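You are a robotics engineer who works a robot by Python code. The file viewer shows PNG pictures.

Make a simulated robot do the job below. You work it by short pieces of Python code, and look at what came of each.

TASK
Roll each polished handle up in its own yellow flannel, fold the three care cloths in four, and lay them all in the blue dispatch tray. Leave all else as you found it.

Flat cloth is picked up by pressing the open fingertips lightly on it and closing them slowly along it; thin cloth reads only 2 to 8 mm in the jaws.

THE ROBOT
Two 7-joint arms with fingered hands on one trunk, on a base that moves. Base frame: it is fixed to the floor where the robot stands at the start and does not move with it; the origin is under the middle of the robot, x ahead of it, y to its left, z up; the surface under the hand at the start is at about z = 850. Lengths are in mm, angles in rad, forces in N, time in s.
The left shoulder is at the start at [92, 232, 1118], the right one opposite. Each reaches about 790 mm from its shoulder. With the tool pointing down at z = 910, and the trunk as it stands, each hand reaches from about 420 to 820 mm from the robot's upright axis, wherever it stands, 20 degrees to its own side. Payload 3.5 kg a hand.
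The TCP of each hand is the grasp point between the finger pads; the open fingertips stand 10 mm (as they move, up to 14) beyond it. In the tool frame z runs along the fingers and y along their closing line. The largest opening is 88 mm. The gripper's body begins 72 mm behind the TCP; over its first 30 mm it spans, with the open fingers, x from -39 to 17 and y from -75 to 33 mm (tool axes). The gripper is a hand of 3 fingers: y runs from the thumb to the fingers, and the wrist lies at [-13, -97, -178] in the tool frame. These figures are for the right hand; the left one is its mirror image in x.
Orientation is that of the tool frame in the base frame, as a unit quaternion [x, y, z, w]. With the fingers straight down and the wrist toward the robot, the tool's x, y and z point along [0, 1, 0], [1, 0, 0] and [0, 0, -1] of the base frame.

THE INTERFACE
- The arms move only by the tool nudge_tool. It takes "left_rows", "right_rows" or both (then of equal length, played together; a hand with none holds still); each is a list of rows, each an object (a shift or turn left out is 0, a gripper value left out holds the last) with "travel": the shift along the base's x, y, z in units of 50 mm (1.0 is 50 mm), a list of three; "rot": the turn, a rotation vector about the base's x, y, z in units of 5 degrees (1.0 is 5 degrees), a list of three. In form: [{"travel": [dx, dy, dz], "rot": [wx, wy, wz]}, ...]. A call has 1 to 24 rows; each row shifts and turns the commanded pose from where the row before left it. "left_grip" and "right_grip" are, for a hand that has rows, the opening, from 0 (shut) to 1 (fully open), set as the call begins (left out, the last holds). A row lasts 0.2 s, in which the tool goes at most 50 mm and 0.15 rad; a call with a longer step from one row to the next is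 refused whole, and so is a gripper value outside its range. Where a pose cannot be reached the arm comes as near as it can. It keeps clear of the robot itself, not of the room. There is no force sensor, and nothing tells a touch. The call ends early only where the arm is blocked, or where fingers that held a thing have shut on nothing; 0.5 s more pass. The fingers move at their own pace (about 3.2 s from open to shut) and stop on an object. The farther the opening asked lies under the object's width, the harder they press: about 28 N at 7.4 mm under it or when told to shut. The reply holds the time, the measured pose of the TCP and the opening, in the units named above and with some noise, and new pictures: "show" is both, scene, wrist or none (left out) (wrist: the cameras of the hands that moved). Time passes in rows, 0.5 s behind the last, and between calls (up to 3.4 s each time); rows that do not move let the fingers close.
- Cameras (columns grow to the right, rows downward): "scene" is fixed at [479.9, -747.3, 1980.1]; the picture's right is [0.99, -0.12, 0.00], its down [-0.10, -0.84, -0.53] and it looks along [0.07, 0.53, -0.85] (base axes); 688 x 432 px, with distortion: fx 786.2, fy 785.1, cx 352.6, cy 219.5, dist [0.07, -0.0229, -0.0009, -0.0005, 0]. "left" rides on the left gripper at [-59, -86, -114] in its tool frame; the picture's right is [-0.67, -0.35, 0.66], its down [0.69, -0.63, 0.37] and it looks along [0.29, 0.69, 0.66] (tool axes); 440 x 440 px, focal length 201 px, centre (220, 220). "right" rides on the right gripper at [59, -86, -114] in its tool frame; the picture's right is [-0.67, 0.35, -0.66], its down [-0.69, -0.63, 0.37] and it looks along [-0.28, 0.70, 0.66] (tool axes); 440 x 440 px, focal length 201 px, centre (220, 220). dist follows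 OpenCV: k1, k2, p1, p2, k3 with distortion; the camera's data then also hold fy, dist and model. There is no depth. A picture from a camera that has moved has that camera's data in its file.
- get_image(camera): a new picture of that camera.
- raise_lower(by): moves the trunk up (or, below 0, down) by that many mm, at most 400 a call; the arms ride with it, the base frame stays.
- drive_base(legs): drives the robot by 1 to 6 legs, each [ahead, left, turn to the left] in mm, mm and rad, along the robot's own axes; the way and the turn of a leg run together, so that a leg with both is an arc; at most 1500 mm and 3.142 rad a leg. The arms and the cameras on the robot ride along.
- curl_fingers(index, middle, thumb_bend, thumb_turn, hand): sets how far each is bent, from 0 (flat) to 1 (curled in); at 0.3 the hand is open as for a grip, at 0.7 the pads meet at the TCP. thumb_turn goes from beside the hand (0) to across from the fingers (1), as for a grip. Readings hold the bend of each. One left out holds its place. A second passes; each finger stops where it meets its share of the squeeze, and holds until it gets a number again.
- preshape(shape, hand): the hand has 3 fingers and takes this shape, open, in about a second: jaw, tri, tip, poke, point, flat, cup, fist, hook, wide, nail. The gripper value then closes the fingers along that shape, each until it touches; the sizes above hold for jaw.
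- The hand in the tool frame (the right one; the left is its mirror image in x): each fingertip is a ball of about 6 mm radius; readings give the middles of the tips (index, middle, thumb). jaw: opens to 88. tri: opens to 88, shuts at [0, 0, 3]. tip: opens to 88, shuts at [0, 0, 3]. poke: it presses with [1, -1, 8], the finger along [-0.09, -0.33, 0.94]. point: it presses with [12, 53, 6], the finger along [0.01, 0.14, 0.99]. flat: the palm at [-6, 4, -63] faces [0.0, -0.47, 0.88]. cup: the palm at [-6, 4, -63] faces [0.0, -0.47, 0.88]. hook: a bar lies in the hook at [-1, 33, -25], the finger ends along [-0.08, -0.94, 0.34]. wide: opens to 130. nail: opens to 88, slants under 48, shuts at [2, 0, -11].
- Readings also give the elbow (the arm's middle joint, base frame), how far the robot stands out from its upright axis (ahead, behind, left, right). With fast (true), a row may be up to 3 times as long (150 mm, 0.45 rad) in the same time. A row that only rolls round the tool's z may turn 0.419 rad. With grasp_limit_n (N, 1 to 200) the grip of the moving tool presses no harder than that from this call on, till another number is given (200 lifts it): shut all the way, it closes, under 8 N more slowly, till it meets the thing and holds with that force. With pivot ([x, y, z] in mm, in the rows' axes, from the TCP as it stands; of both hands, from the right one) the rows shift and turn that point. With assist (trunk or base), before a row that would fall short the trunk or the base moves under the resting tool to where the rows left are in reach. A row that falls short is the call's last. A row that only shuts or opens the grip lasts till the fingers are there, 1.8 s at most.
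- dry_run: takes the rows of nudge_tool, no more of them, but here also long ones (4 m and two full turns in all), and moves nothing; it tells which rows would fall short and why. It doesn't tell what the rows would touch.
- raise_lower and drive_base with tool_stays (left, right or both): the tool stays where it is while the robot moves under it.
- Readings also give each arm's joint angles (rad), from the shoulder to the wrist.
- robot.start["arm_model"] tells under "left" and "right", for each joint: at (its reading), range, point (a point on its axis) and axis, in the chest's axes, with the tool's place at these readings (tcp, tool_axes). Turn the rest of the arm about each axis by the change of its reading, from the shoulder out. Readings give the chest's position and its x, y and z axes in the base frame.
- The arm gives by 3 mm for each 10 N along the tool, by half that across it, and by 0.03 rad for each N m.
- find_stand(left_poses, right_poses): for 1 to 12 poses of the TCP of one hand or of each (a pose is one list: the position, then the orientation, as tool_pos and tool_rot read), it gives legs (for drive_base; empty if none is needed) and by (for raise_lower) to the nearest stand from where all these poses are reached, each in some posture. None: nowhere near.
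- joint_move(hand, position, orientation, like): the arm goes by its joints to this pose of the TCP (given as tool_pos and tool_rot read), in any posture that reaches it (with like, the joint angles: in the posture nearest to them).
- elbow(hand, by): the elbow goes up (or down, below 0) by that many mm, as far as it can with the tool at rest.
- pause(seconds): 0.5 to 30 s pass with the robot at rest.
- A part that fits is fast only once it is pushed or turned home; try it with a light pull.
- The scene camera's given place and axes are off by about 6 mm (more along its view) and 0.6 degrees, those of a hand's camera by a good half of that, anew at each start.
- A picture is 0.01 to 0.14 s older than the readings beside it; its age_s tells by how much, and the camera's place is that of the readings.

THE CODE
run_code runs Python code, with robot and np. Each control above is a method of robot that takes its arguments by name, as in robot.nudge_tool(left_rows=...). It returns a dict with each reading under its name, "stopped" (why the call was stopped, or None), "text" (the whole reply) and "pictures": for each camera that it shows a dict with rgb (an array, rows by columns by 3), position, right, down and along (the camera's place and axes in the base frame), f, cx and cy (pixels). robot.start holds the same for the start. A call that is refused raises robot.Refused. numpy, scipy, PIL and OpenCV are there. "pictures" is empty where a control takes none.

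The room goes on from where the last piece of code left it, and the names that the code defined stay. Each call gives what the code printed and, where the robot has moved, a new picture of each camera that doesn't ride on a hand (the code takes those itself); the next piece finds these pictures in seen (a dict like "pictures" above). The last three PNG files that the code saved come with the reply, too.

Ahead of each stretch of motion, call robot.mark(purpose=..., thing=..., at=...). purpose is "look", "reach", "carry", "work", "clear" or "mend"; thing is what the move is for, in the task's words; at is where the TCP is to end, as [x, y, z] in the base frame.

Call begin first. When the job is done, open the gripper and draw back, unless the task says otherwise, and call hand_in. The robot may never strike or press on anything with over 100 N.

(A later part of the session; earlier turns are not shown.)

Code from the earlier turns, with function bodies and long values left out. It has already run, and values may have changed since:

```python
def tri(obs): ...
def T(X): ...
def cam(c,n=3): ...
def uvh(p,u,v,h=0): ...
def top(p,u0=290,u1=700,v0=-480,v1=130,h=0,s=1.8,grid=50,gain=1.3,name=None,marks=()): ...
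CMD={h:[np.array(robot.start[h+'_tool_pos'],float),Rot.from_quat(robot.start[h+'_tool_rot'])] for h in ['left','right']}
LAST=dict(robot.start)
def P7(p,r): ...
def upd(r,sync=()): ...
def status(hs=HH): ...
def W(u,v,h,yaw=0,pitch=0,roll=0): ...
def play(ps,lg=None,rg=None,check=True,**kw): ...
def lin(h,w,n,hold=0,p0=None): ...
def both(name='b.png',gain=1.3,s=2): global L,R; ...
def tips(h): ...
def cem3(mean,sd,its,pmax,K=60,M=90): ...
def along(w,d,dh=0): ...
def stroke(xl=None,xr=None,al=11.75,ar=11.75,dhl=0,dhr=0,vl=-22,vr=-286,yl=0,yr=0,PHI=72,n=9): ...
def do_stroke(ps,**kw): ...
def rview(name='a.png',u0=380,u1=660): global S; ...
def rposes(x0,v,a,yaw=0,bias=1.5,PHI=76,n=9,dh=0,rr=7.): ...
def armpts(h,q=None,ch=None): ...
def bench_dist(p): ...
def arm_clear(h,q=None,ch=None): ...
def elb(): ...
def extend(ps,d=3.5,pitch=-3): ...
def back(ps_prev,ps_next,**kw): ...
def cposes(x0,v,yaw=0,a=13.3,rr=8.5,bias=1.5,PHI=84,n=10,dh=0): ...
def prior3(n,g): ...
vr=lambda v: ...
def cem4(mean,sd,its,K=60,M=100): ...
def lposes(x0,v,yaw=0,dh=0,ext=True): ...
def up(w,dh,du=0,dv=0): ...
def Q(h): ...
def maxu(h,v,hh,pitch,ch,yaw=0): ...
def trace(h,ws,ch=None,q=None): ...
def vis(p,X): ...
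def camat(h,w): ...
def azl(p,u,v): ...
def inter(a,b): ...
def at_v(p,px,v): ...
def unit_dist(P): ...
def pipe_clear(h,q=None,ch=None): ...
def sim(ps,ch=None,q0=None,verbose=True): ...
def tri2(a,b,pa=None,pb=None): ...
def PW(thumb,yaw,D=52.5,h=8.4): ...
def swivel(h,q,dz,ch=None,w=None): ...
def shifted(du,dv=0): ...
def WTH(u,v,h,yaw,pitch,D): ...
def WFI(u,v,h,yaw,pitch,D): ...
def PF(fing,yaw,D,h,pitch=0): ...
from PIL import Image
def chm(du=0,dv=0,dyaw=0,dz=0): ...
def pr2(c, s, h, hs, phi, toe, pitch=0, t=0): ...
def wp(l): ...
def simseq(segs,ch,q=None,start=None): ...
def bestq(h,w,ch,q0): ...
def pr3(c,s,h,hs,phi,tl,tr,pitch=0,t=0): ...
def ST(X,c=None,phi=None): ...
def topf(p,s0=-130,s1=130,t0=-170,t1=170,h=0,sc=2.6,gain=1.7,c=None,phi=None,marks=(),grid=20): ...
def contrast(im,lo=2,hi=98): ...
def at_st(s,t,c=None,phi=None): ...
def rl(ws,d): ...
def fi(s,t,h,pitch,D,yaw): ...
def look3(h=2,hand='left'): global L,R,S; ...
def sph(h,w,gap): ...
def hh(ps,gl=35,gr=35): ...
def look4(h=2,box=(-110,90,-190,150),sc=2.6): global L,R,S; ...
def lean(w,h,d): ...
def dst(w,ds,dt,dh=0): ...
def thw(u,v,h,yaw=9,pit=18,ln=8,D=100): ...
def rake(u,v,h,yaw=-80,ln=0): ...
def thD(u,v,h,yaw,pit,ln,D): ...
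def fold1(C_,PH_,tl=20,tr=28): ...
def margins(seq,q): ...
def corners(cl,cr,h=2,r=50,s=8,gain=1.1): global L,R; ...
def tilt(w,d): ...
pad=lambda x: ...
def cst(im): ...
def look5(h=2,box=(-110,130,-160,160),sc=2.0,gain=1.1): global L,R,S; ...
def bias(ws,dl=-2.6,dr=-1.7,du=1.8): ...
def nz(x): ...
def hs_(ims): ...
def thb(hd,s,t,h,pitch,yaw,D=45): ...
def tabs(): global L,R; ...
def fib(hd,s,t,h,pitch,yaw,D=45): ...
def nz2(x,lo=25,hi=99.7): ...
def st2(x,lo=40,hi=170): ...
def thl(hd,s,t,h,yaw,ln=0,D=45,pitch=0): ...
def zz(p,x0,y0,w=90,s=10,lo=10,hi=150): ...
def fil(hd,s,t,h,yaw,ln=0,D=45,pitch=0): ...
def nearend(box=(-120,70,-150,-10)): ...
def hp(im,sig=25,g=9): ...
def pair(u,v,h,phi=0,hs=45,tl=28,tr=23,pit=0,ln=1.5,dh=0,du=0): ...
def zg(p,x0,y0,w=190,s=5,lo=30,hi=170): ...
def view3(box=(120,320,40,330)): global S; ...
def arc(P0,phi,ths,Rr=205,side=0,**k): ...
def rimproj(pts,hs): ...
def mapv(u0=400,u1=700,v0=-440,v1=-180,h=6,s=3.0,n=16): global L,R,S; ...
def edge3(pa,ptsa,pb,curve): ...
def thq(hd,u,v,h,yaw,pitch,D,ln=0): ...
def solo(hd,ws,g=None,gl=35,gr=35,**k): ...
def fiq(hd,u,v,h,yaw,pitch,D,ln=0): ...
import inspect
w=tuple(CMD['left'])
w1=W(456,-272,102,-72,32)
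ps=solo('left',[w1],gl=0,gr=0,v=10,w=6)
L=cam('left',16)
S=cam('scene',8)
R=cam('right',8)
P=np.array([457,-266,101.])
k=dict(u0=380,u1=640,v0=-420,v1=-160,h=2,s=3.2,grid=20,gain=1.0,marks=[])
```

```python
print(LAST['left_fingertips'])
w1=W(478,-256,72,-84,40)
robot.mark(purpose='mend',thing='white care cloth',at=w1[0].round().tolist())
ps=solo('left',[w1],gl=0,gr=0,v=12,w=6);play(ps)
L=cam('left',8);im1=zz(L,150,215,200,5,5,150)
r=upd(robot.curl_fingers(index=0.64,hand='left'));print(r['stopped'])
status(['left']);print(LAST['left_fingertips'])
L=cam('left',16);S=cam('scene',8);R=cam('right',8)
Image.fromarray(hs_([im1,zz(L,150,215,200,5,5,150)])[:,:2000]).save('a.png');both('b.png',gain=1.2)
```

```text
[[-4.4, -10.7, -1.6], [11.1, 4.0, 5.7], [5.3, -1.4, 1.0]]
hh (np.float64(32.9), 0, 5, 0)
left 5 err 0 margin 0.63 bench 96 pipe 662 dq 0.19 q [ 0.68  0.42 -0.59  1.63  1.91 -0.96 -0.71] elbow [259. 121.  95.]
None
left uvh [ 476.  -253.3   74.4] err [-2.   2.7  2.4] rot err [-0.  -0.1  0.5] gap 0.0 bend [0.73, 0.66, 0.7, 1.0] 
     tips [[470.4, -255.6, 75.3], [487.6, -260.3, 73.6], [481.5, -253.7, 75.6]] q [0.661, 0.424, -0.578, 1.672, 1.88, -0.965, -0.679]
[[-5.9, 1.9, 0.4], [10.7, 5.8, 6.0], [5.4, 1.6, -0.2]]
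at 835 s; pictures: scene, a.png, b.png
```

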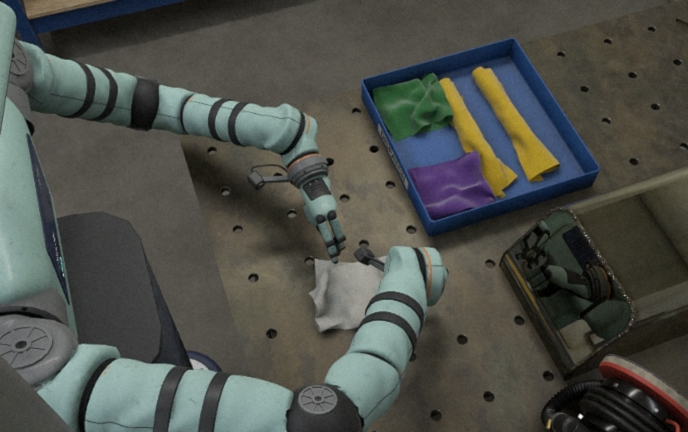

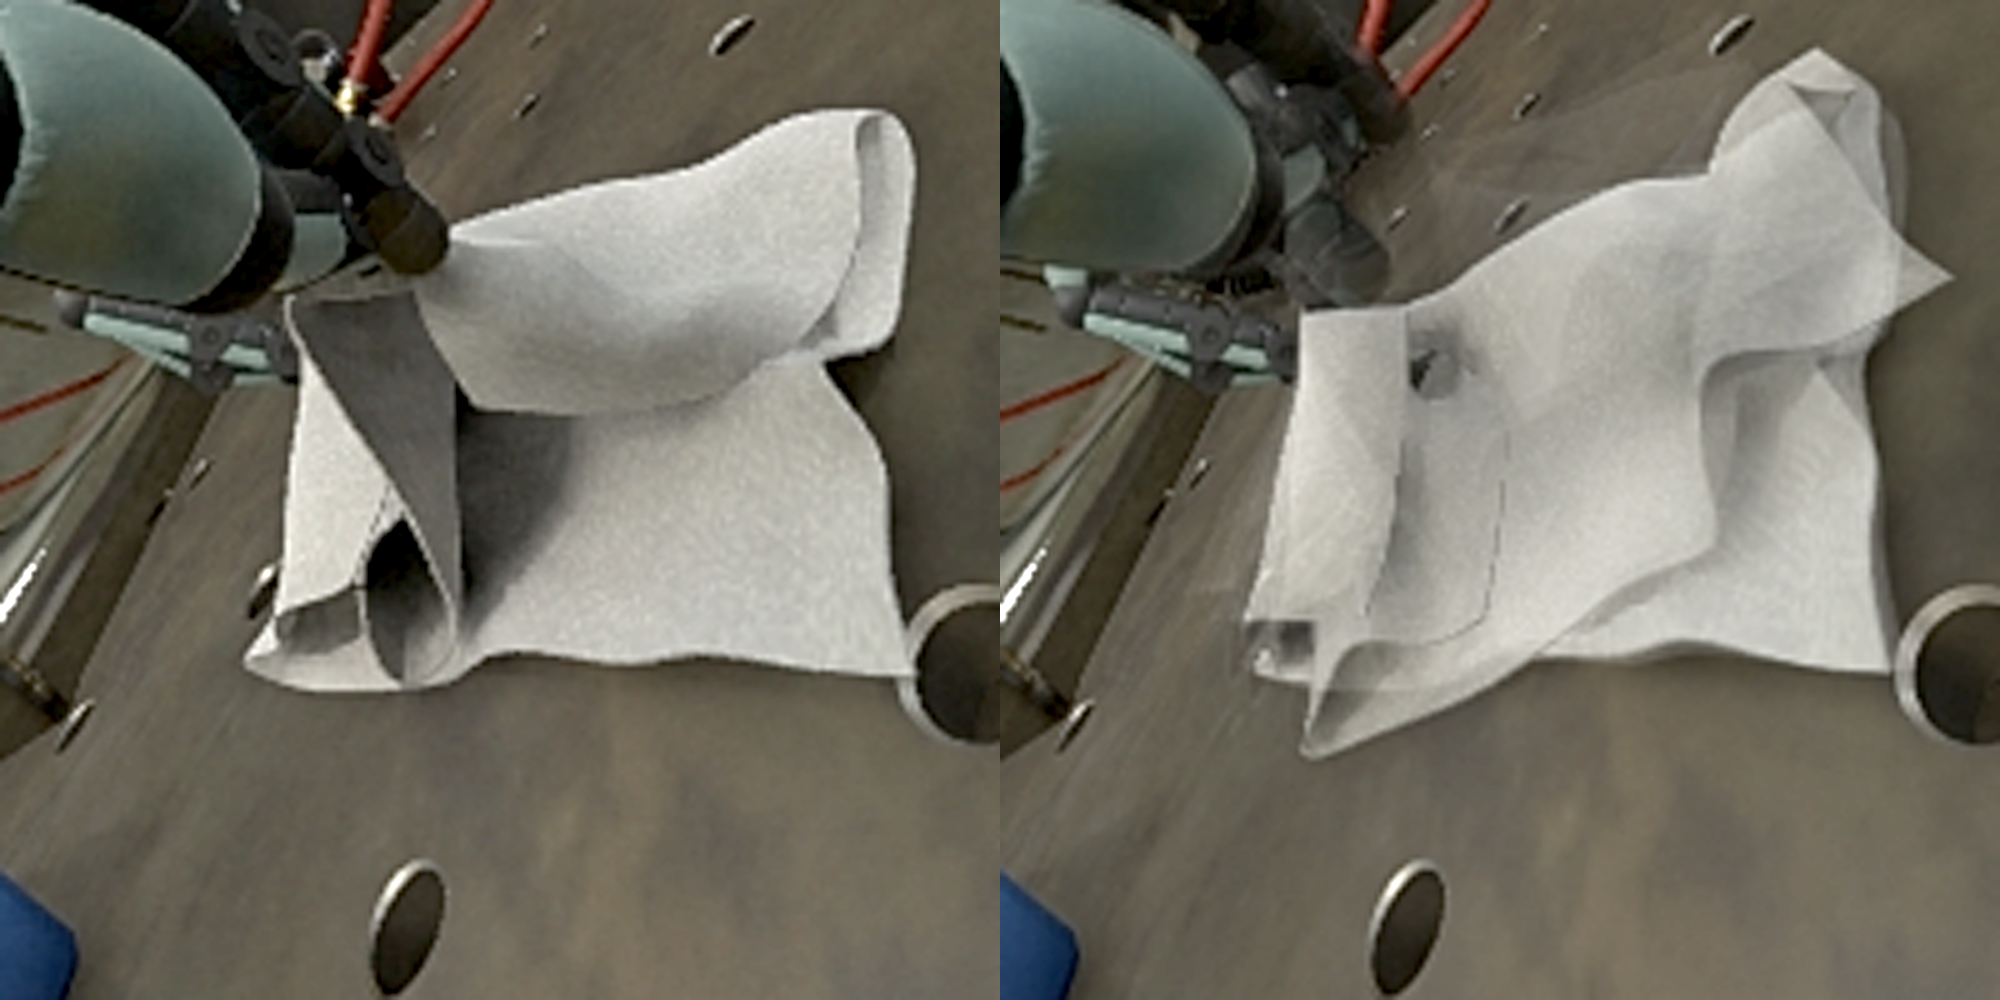

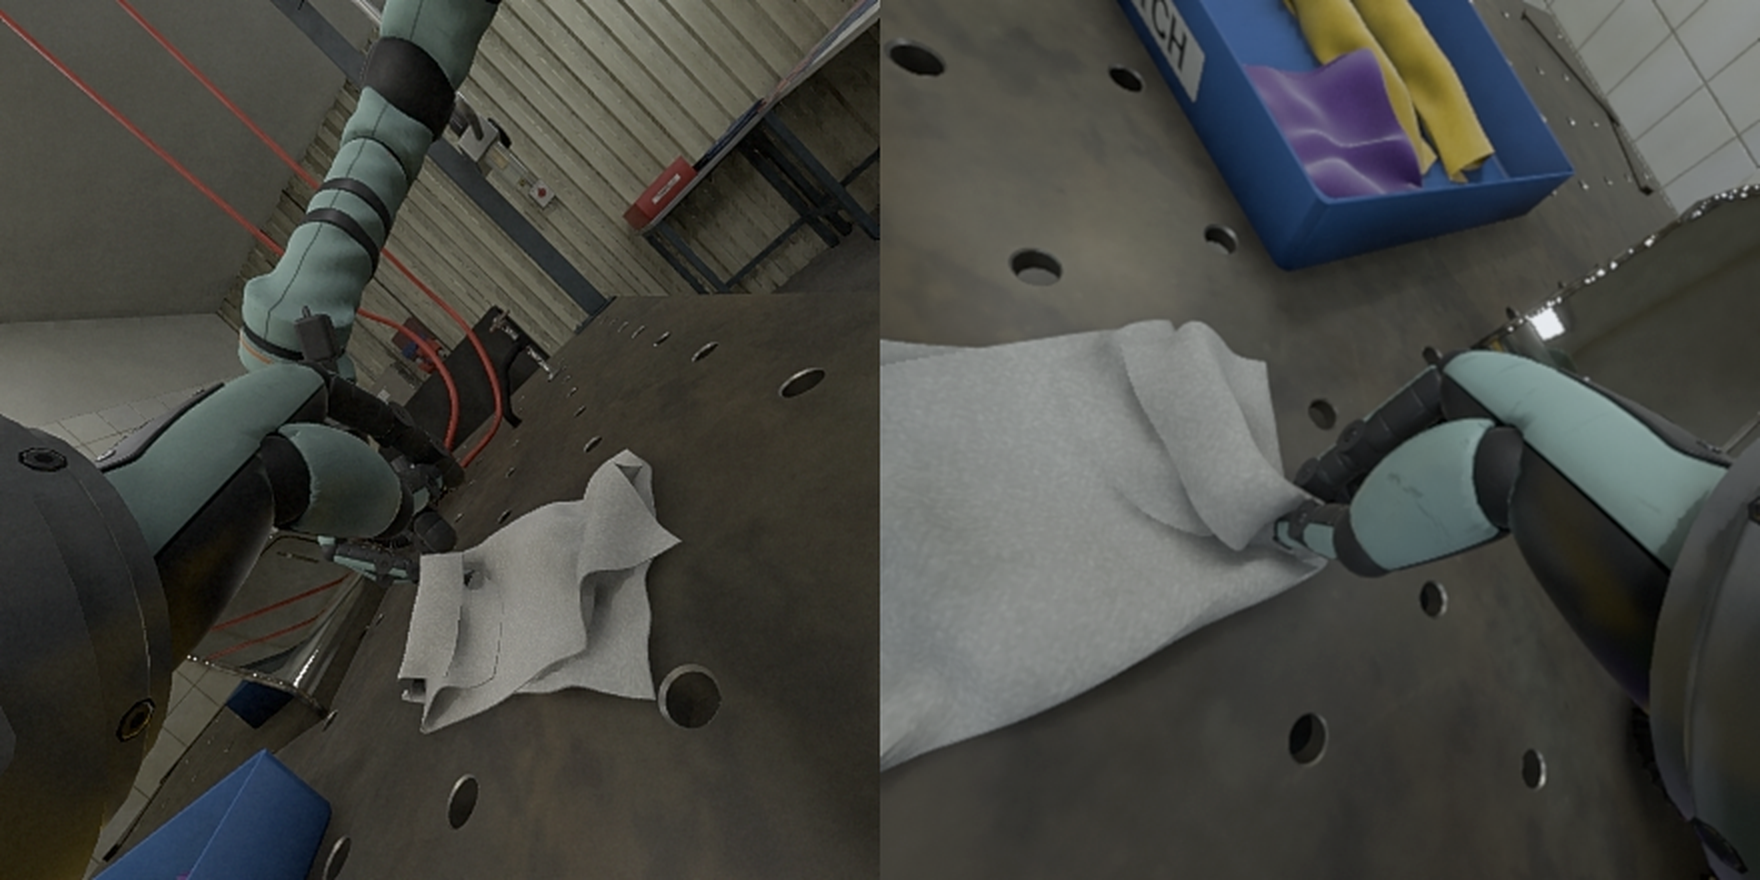

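```python
mapv(380,640,-420,-160,h=6,s=3.2)
Image.fromarray(hs_([zg(L,240,205,130,7,10,170),zg(S,295,240,100,9,30,170)])).save('a.png')
```

```text
at 835 s; pictures: c.png, b.png, a.png
```

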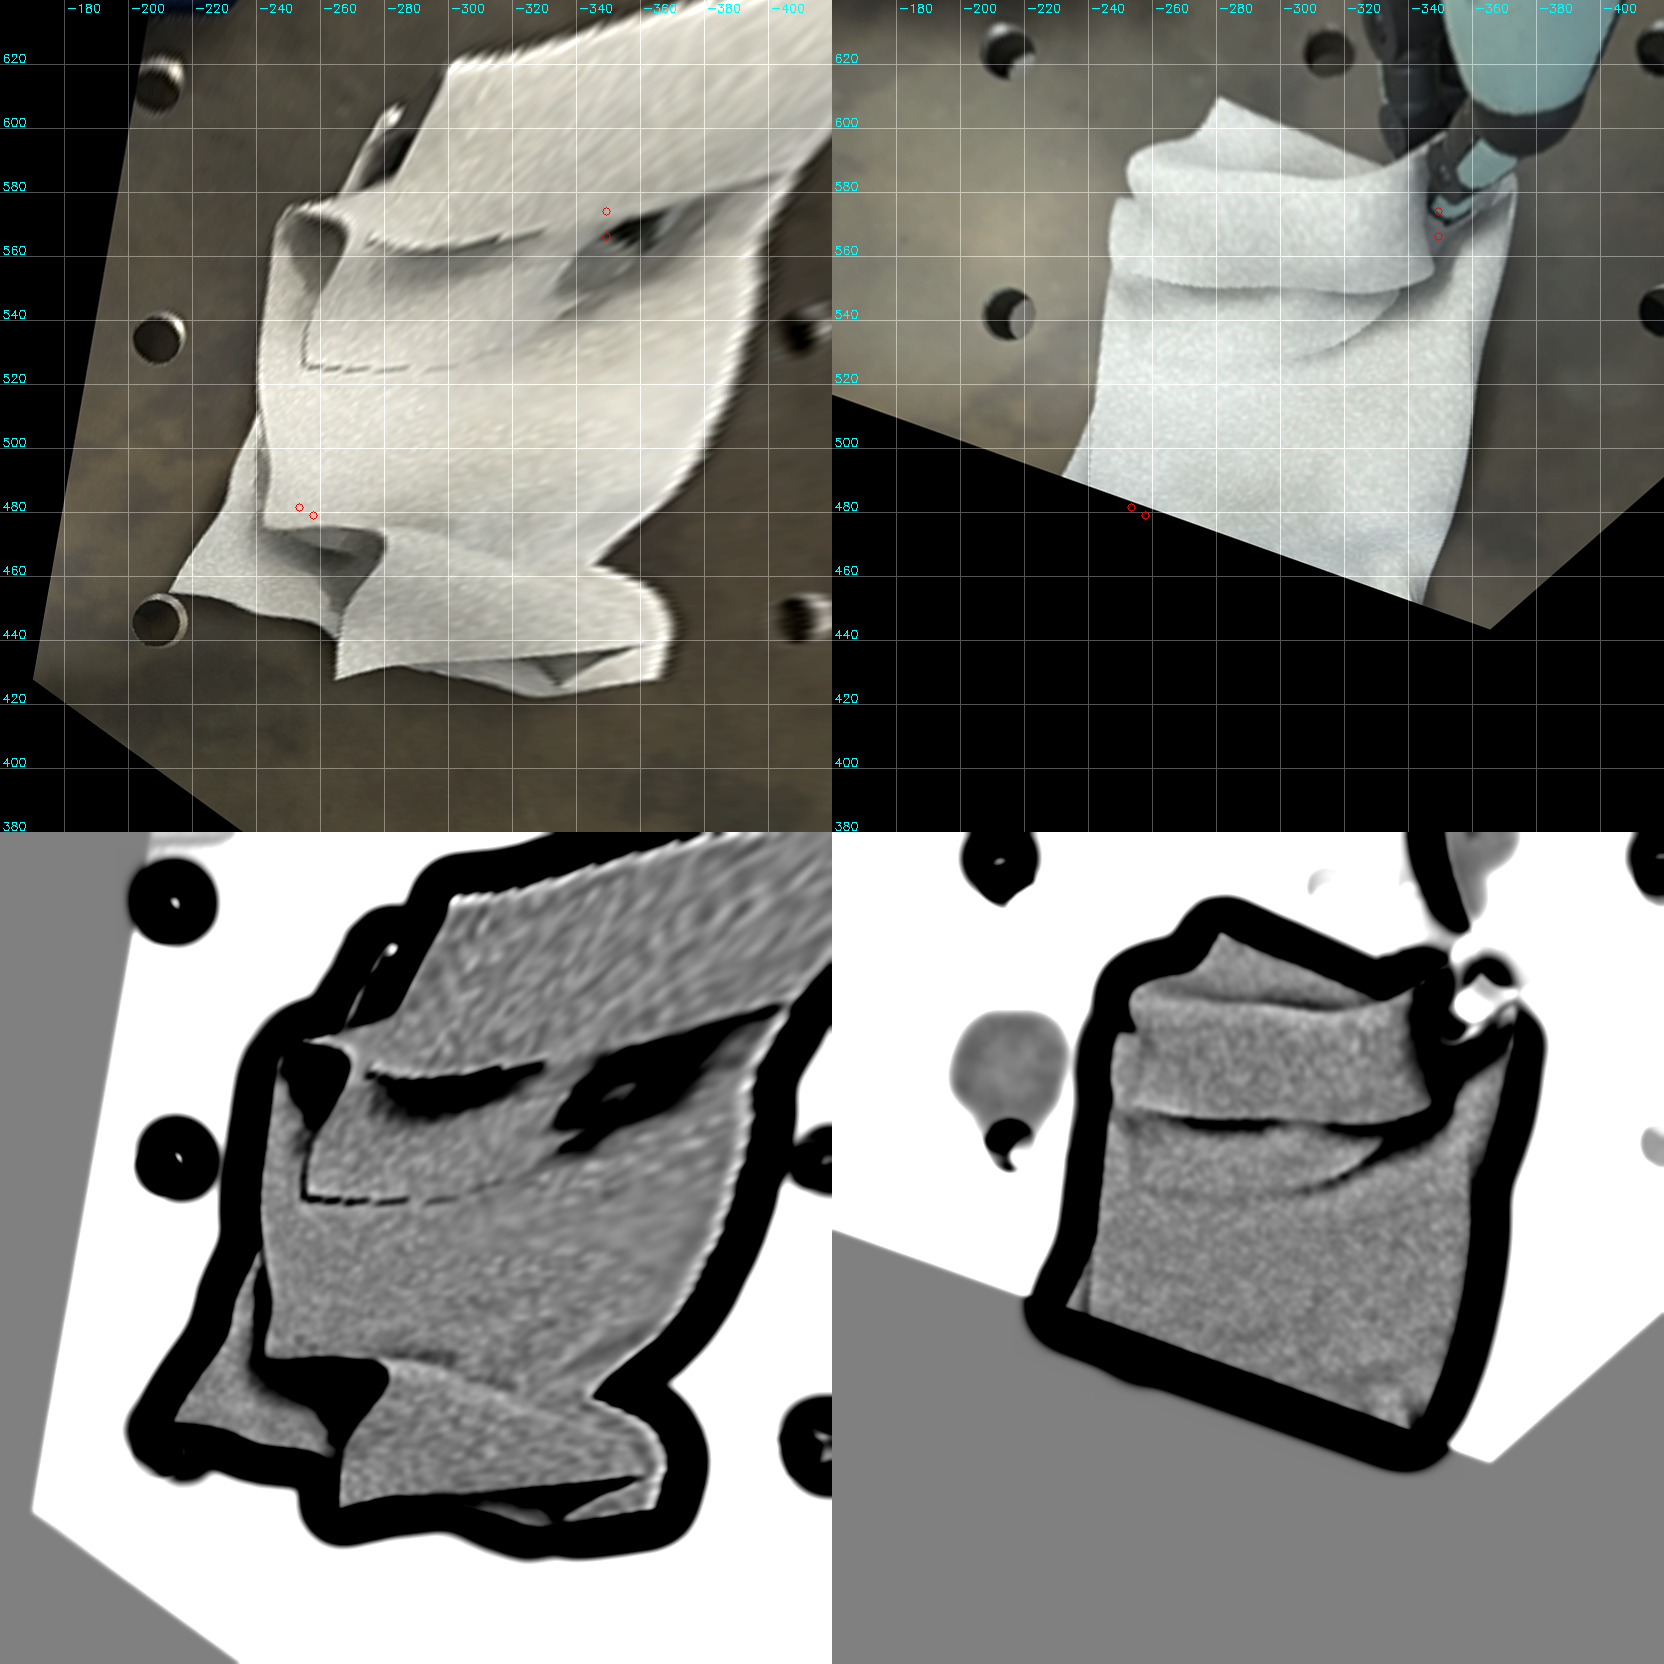

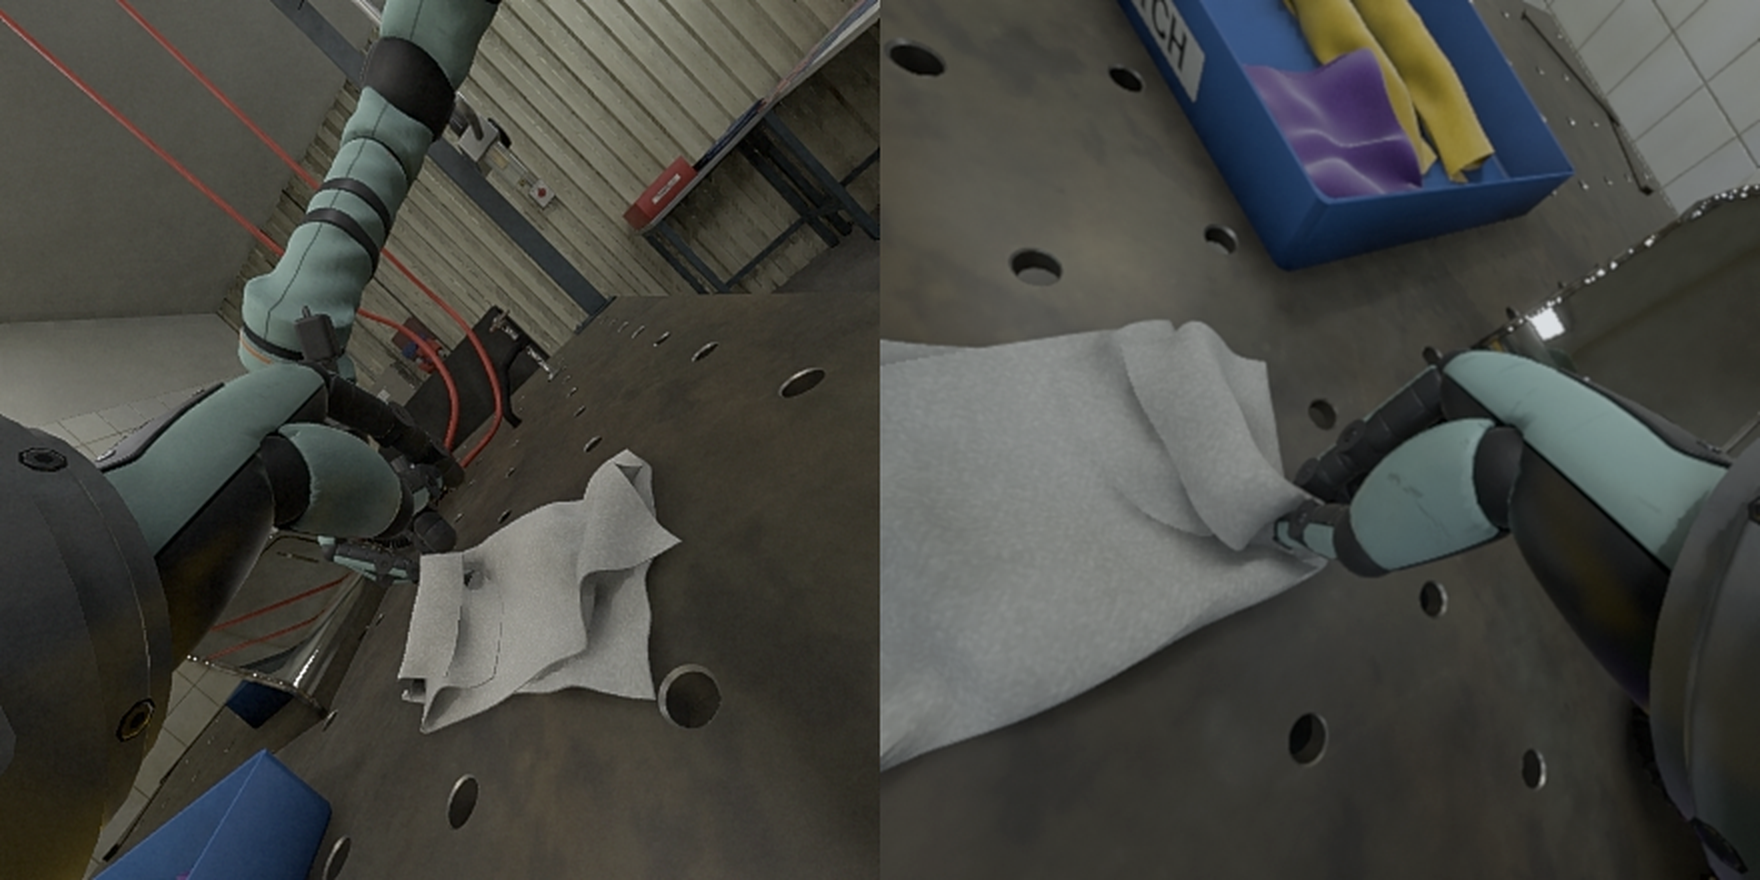

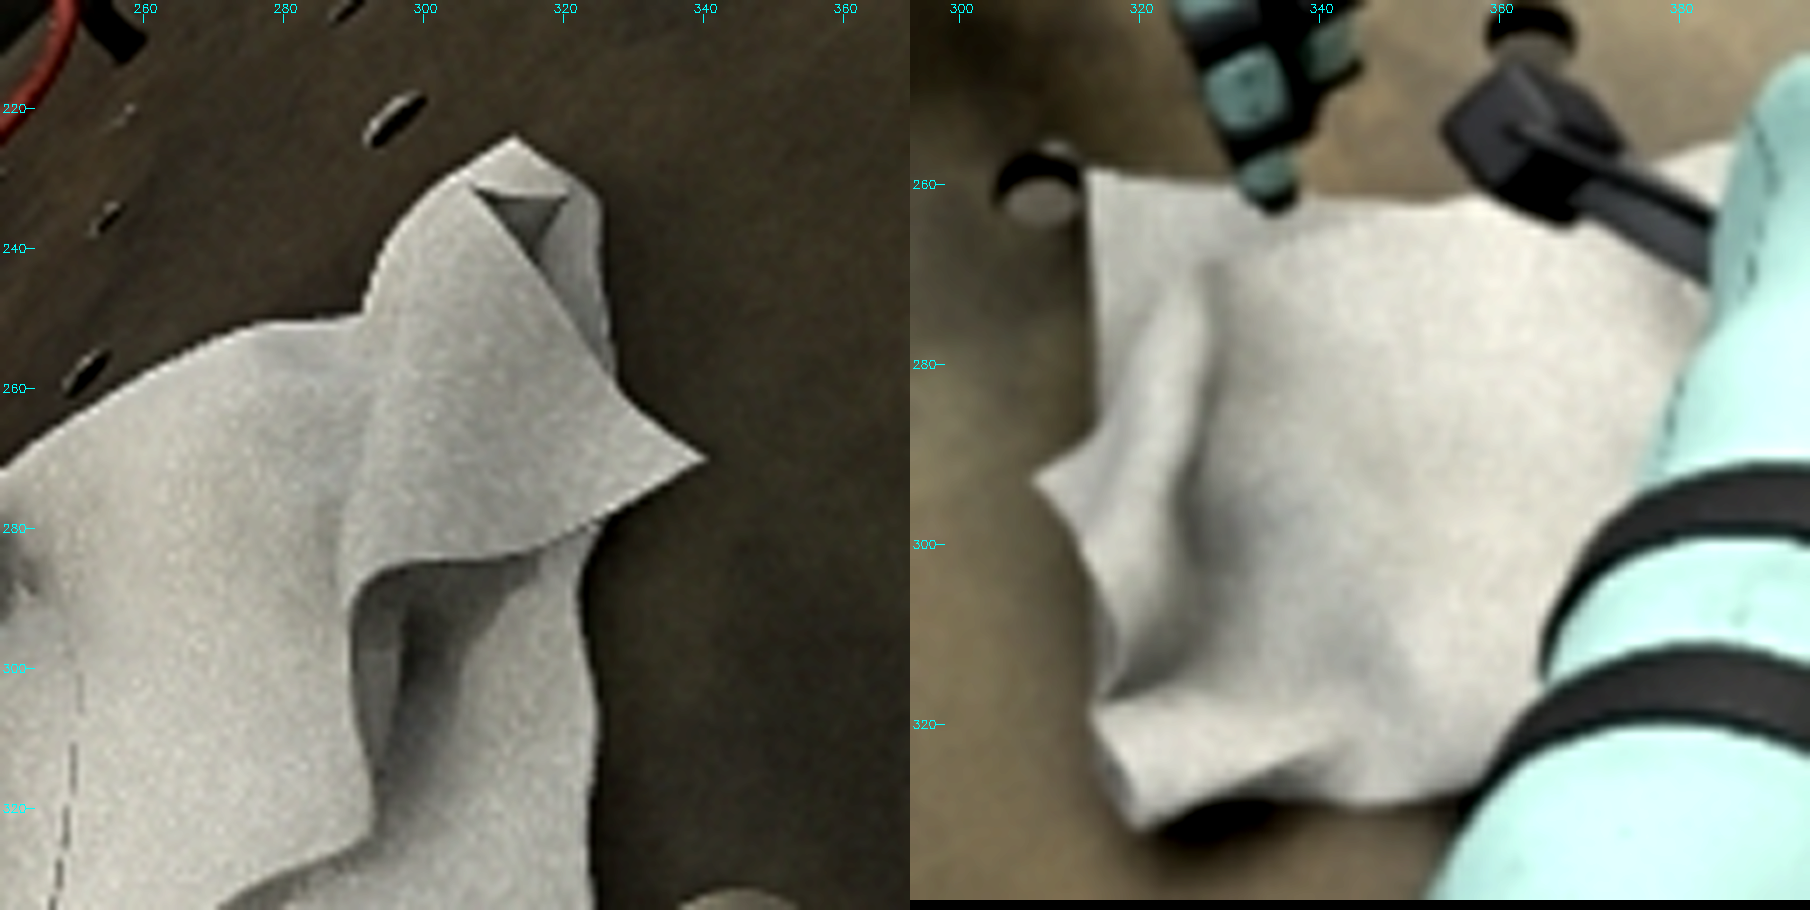

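```python
def tS(a,b,p=None):
    X,e=tri([(p or L,*a),(S,*b)]);return T(X).round(1),np.round(e,1)
print('B1',tS((340.3,269.8),(308.3,292.8)),[uvh(L,340.3,269.8,h).round(1) for h in (2,6,10)],uvh(S,308.3,292.8,2).round(1))
print('A1',tS((327.5,349.3),(314.3,258.5)),uvh(L,327.5,349.3,2).round(1),uvh(S,314.3,258.5,2).round(1))
print('M1',tS((313,224.5),(320.5,331.5)))
print('arch',[uvh(L,291,288,h).round() for h in (20,25,30,35)],[uvh(S,326,272,h).round() for h in (20,25,30,35)])
print('lower end',[uvh(L,*p,2).round().tolist() for p in [(324,330),(324.5,305),(322,290),(325,280),(327.5,258),(325,235)]])
print('holes L',uvh(L,345,348,0).round(1),'S',uvh(S,309,260,0).round(1))
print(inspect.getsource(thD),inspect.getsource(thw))
```

```text
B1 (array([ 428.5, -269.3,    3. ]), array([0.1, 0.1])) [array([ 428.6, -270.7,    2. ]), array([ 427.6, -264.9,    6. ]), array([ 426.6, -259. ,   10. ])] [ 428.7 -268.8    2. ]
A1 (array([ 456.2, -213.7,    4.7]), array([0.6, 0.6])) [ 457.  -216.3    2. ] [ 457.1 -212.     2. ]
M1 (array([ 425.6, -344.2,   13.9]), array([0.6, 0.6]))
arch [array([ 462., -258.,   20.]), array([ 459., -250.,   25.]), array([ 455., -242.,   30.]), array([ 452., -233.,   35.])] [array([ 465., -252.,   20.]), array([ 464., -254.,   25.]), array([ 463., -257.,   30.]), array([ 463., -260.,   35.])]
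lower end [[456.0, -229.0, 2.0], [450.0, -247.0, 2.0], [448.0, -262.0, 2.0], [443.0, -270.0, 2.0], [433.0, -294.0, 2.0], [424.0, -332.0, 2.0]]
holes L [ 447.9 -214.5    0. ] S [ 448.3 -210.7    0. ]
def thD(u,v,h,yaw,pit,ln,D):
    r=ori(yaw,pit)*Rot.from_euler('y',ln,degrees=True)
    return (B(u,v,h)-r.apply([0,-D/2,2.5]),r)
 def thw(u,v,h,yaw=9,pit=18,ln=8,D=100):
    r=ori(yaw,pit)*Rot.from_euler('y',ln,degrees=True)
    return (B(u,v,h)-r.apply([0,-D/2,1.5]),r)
at 835 s; pictures: none, as the robot has not moved
```

```python
D=48
w1=thq('left',434.5,-274.5,16,-112,28,D)
w0=thq('left',440,-266,48,-102,32,D)
robot.mark(purpose='mend',thing='white care cloth',at=w1[0].round().tolist())
ps=solo('left',[w0,w1],gl=35,gr=0,vs=[16,12],w=6)
play(ps,lg=35)
status(['left'])
L=cam('left',12);S=cam('scene',8)
Image.fromarray(hs_([zg(L,190,215,130,7,10,170),zg(S,285,240,100,9,30,170)])).save('a.png')
k=dict(u0=390,u1=520,v0=-340,v1=-190,h=3,s=6,grid=10,gain=1.0,marks=[t[:2] for t in tips('left')])
Image.fromarray(nz(top(L,**k))).save('c.png')
```

```text
hh (np.float64(45.0), 1, 5, 0)
left 8 err 0 margin 0.68 bench 98 pipe 633 dq 0.08 q [ 0.88  0.28 -0.74  1.33  2.16 -1.42 -0.82] elbow [304.  63. 122.]
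left uvh [ 426.8 -292.8   28.9] err [-2.3  1.7  2.3] rot err [-0.4 -0.1 -0.2] gap 33.2 bend [0.54, 0.54, 0.56, 1.0] 
     tips [[414.0, -311.8, 37.9], [427.2, -317.6, 37.1], [434.8, -275.0, 15.1]] q [0.887, 0.309, -0.768, 1.377, 2.178, -1.388, -0.827]
at 837 s; pictures: scene, a.png, c.png
```

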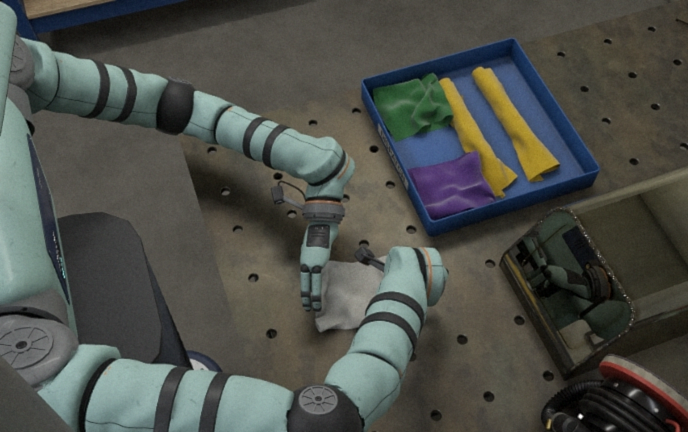

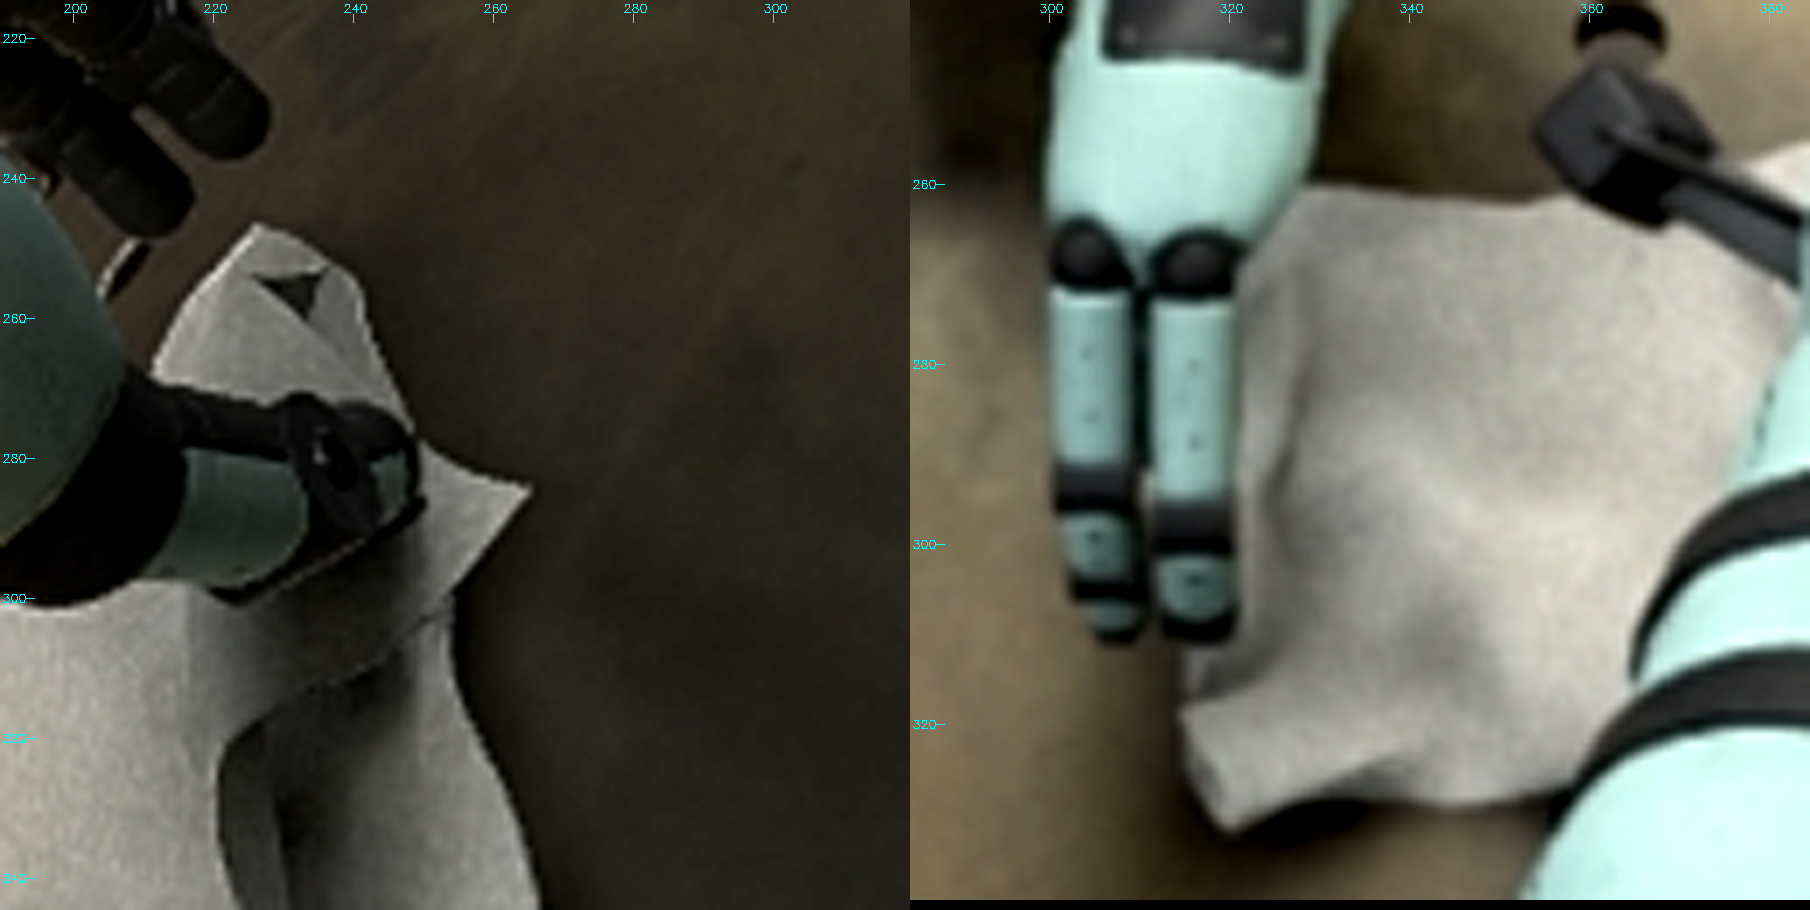

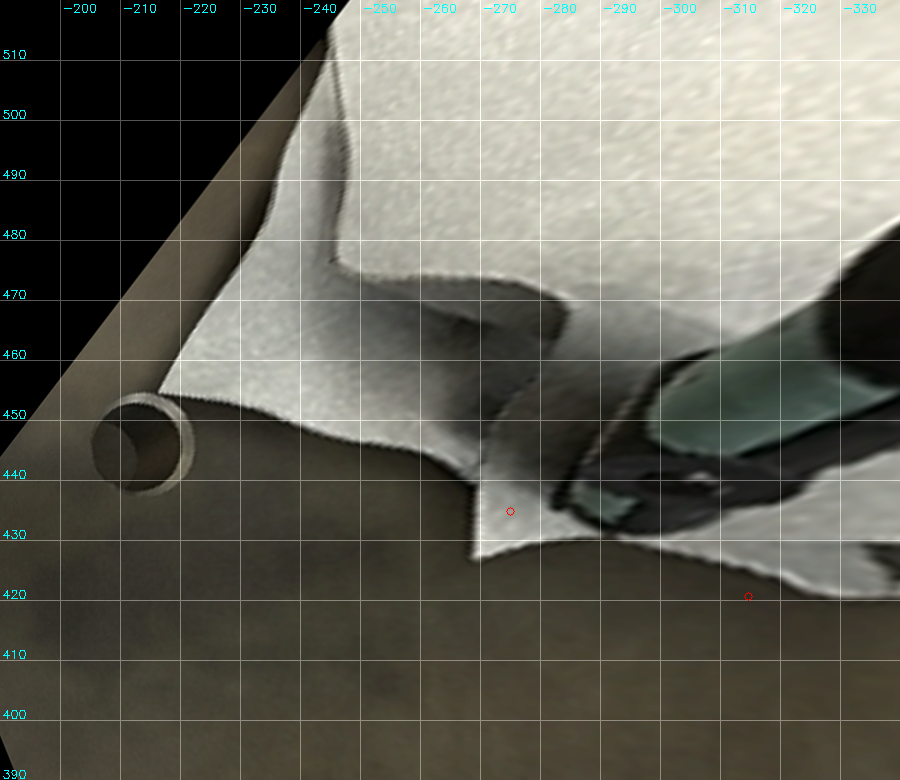

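```python
f=lambda u,v,h: thq('left',u,v,h,-112,28,D)
robot.mark(purpose='mend',thing='white care cloth',at=f(436,-250,6)[0].round().tolist())
ps=lin('left',f(432.3,-274,6),2,1)
ps+=lin('left',f(432.5,-262,6),2,0,p0=ps[-1]);ps+=lin('left',f(436,-250,6),2,0,p0=ps[-1])
play({'left':ps})
status(['left'])
L=cam('left',12);S=cam('scene',8)
Image.fromarray(hs_([zg(L,190,215,130,7,10,170),zg(S,285,240,100,9,30,170)])).save('a.png')
k=dict(u0=390,u1=520,v0=-340,v1=-190,h=3,s=6,grid=10,gain=1.0,marks=[t[:2] for t in tips('left')])
Image.fromarray(nz(top(L,**k))).save('c.png')
```

```text
left uvh [ 428.7 -268.3   20.7] err [-1.9  1.7  4.1] rot err [-0.4 -0.1 -0.1] gap 35.0 bend [0.54, 0.54, 0.54, 1.0] 
     tips [[415.9, -287.3, 29.7], [429.1, -293.1, 28.9], [435.5, -250.5, 7.9]] q [0.852, 0.358, -0.752, 1.395, 2.21, -1.417, -0.852]
at 839 s; pictures: scene, a.png, c.png
```

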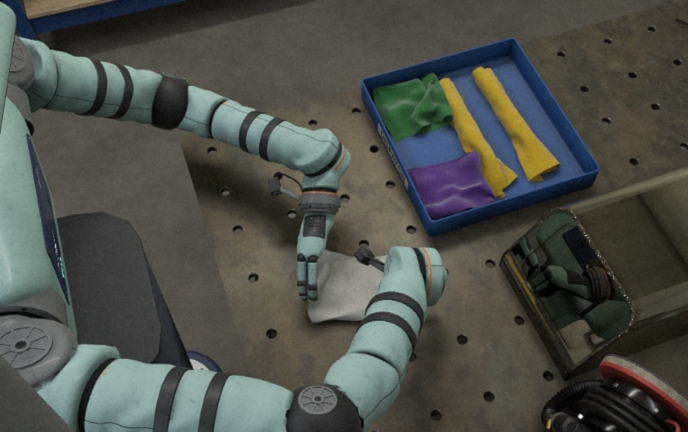

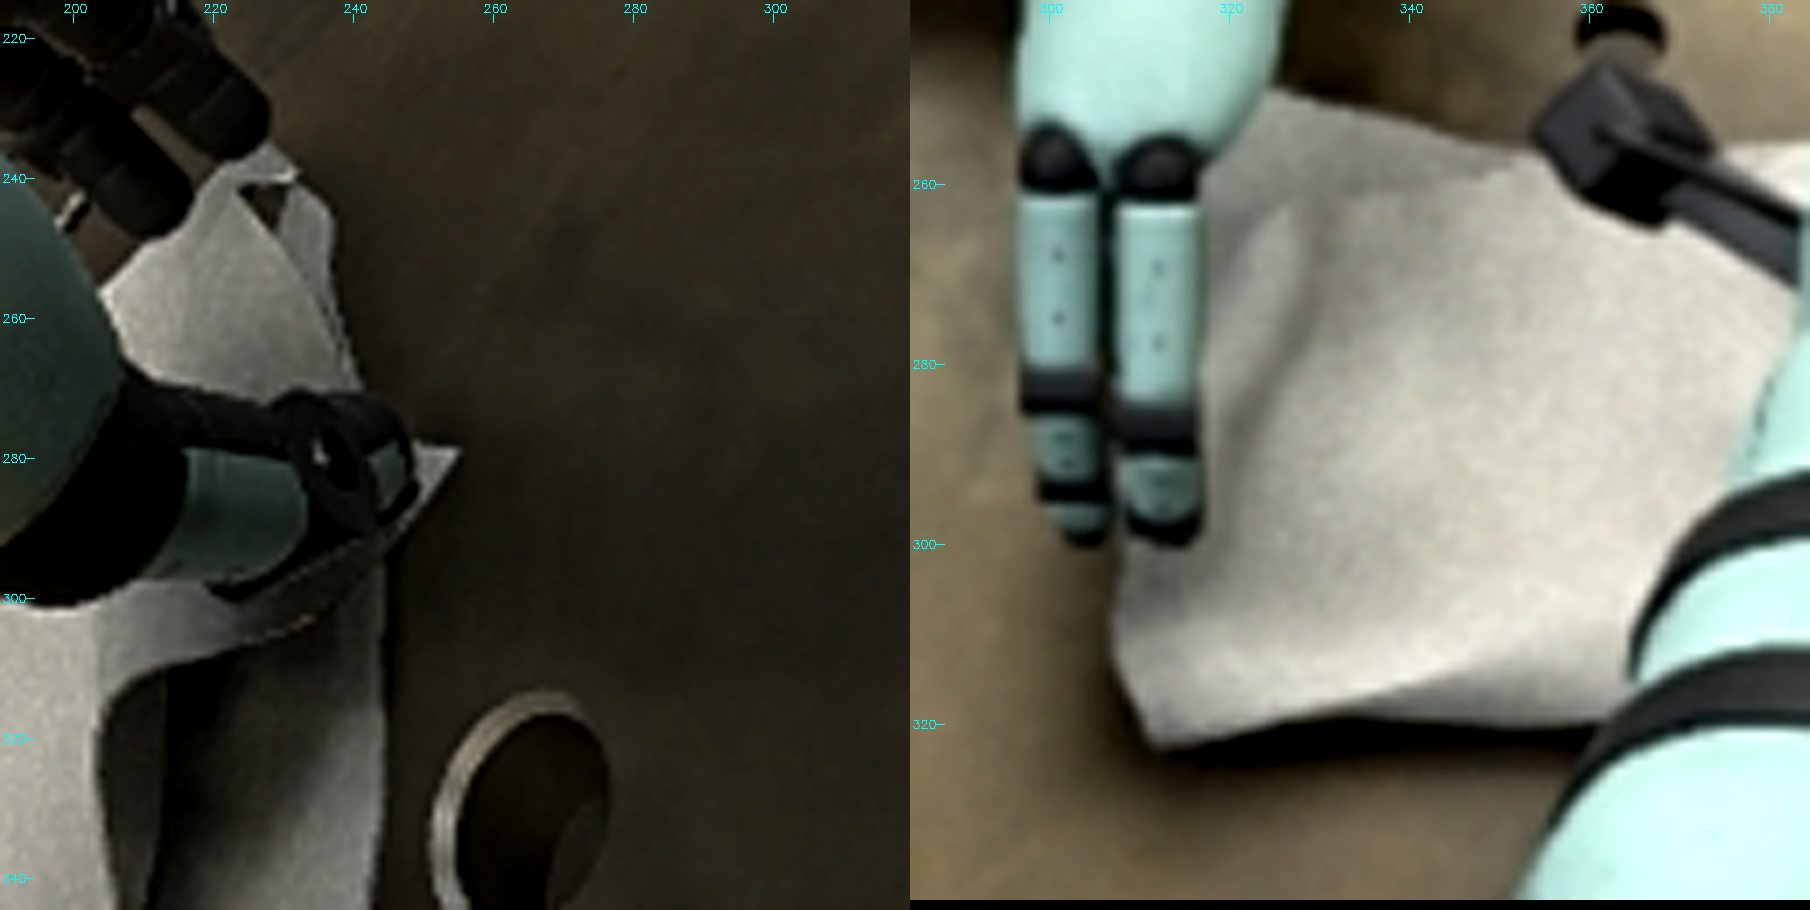

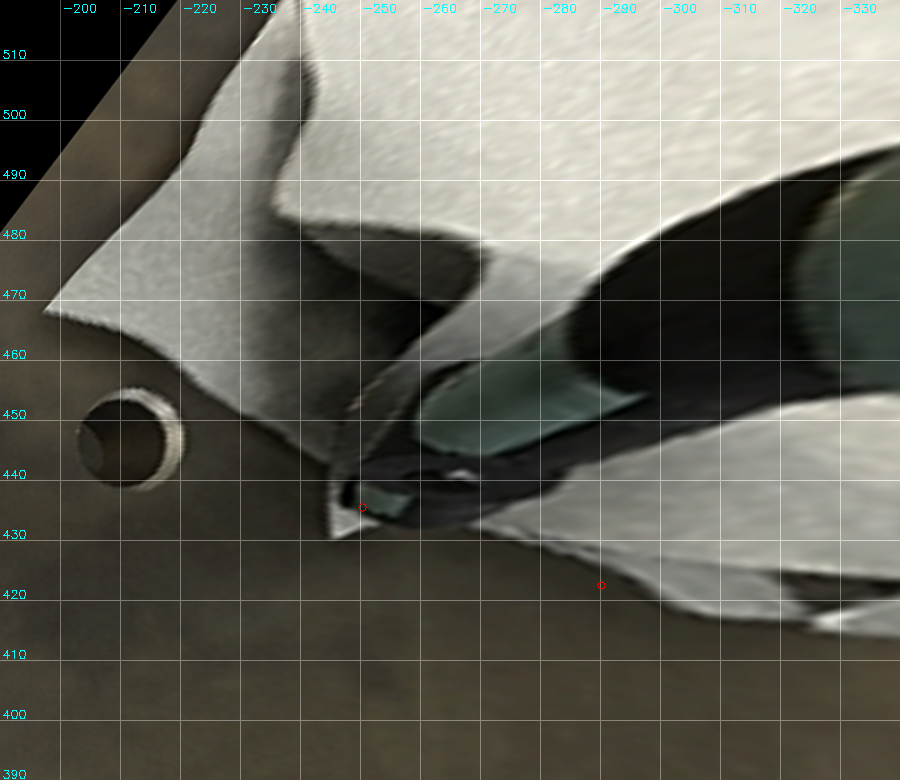

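```python
robot.mark(purpose='mend',thing='white care cloth',at=f(414,-250,6.8)[0].round().tolist())
ps=lin('left',f(414,-250,6.8),4,0)
play({'left':ps})
status(['left'])
L=cam('left',12);S=cam('scene',8)
Image.fromarray(hs_([zg(L,170,215,130,7,10,170),zg(S,280,235,100,9,30,170)])).save('a.png')
k=dict(u0=390,u1=520,v0=-340,v1=-190,h=3,s=6,grid=10,gain=1.0,marks=[t[:2] for t in tips('left')])
Image.fromarray(nz(top(L,**k))).save('c.png');both('b.png',gain=1.2)
```

```text
left uvh [ 407.2 -267.    22.1] err [-1.5  3.   4.7] rot err [-0.3 -0.2 -0.1] gap 34.9 bend [0.54, 0.54, 0.55, 1.0] 
     tips [[394.3, -286.0, 31.0], [407.6, -291.8, 30.3], [415.7, -248.1, 7.7]] q [0.808, 0.386, -0.766, 1.506, 2.164, -1.377, -0.806]
at 840 s; pictures: scene, a.png, c.png, b.png
```

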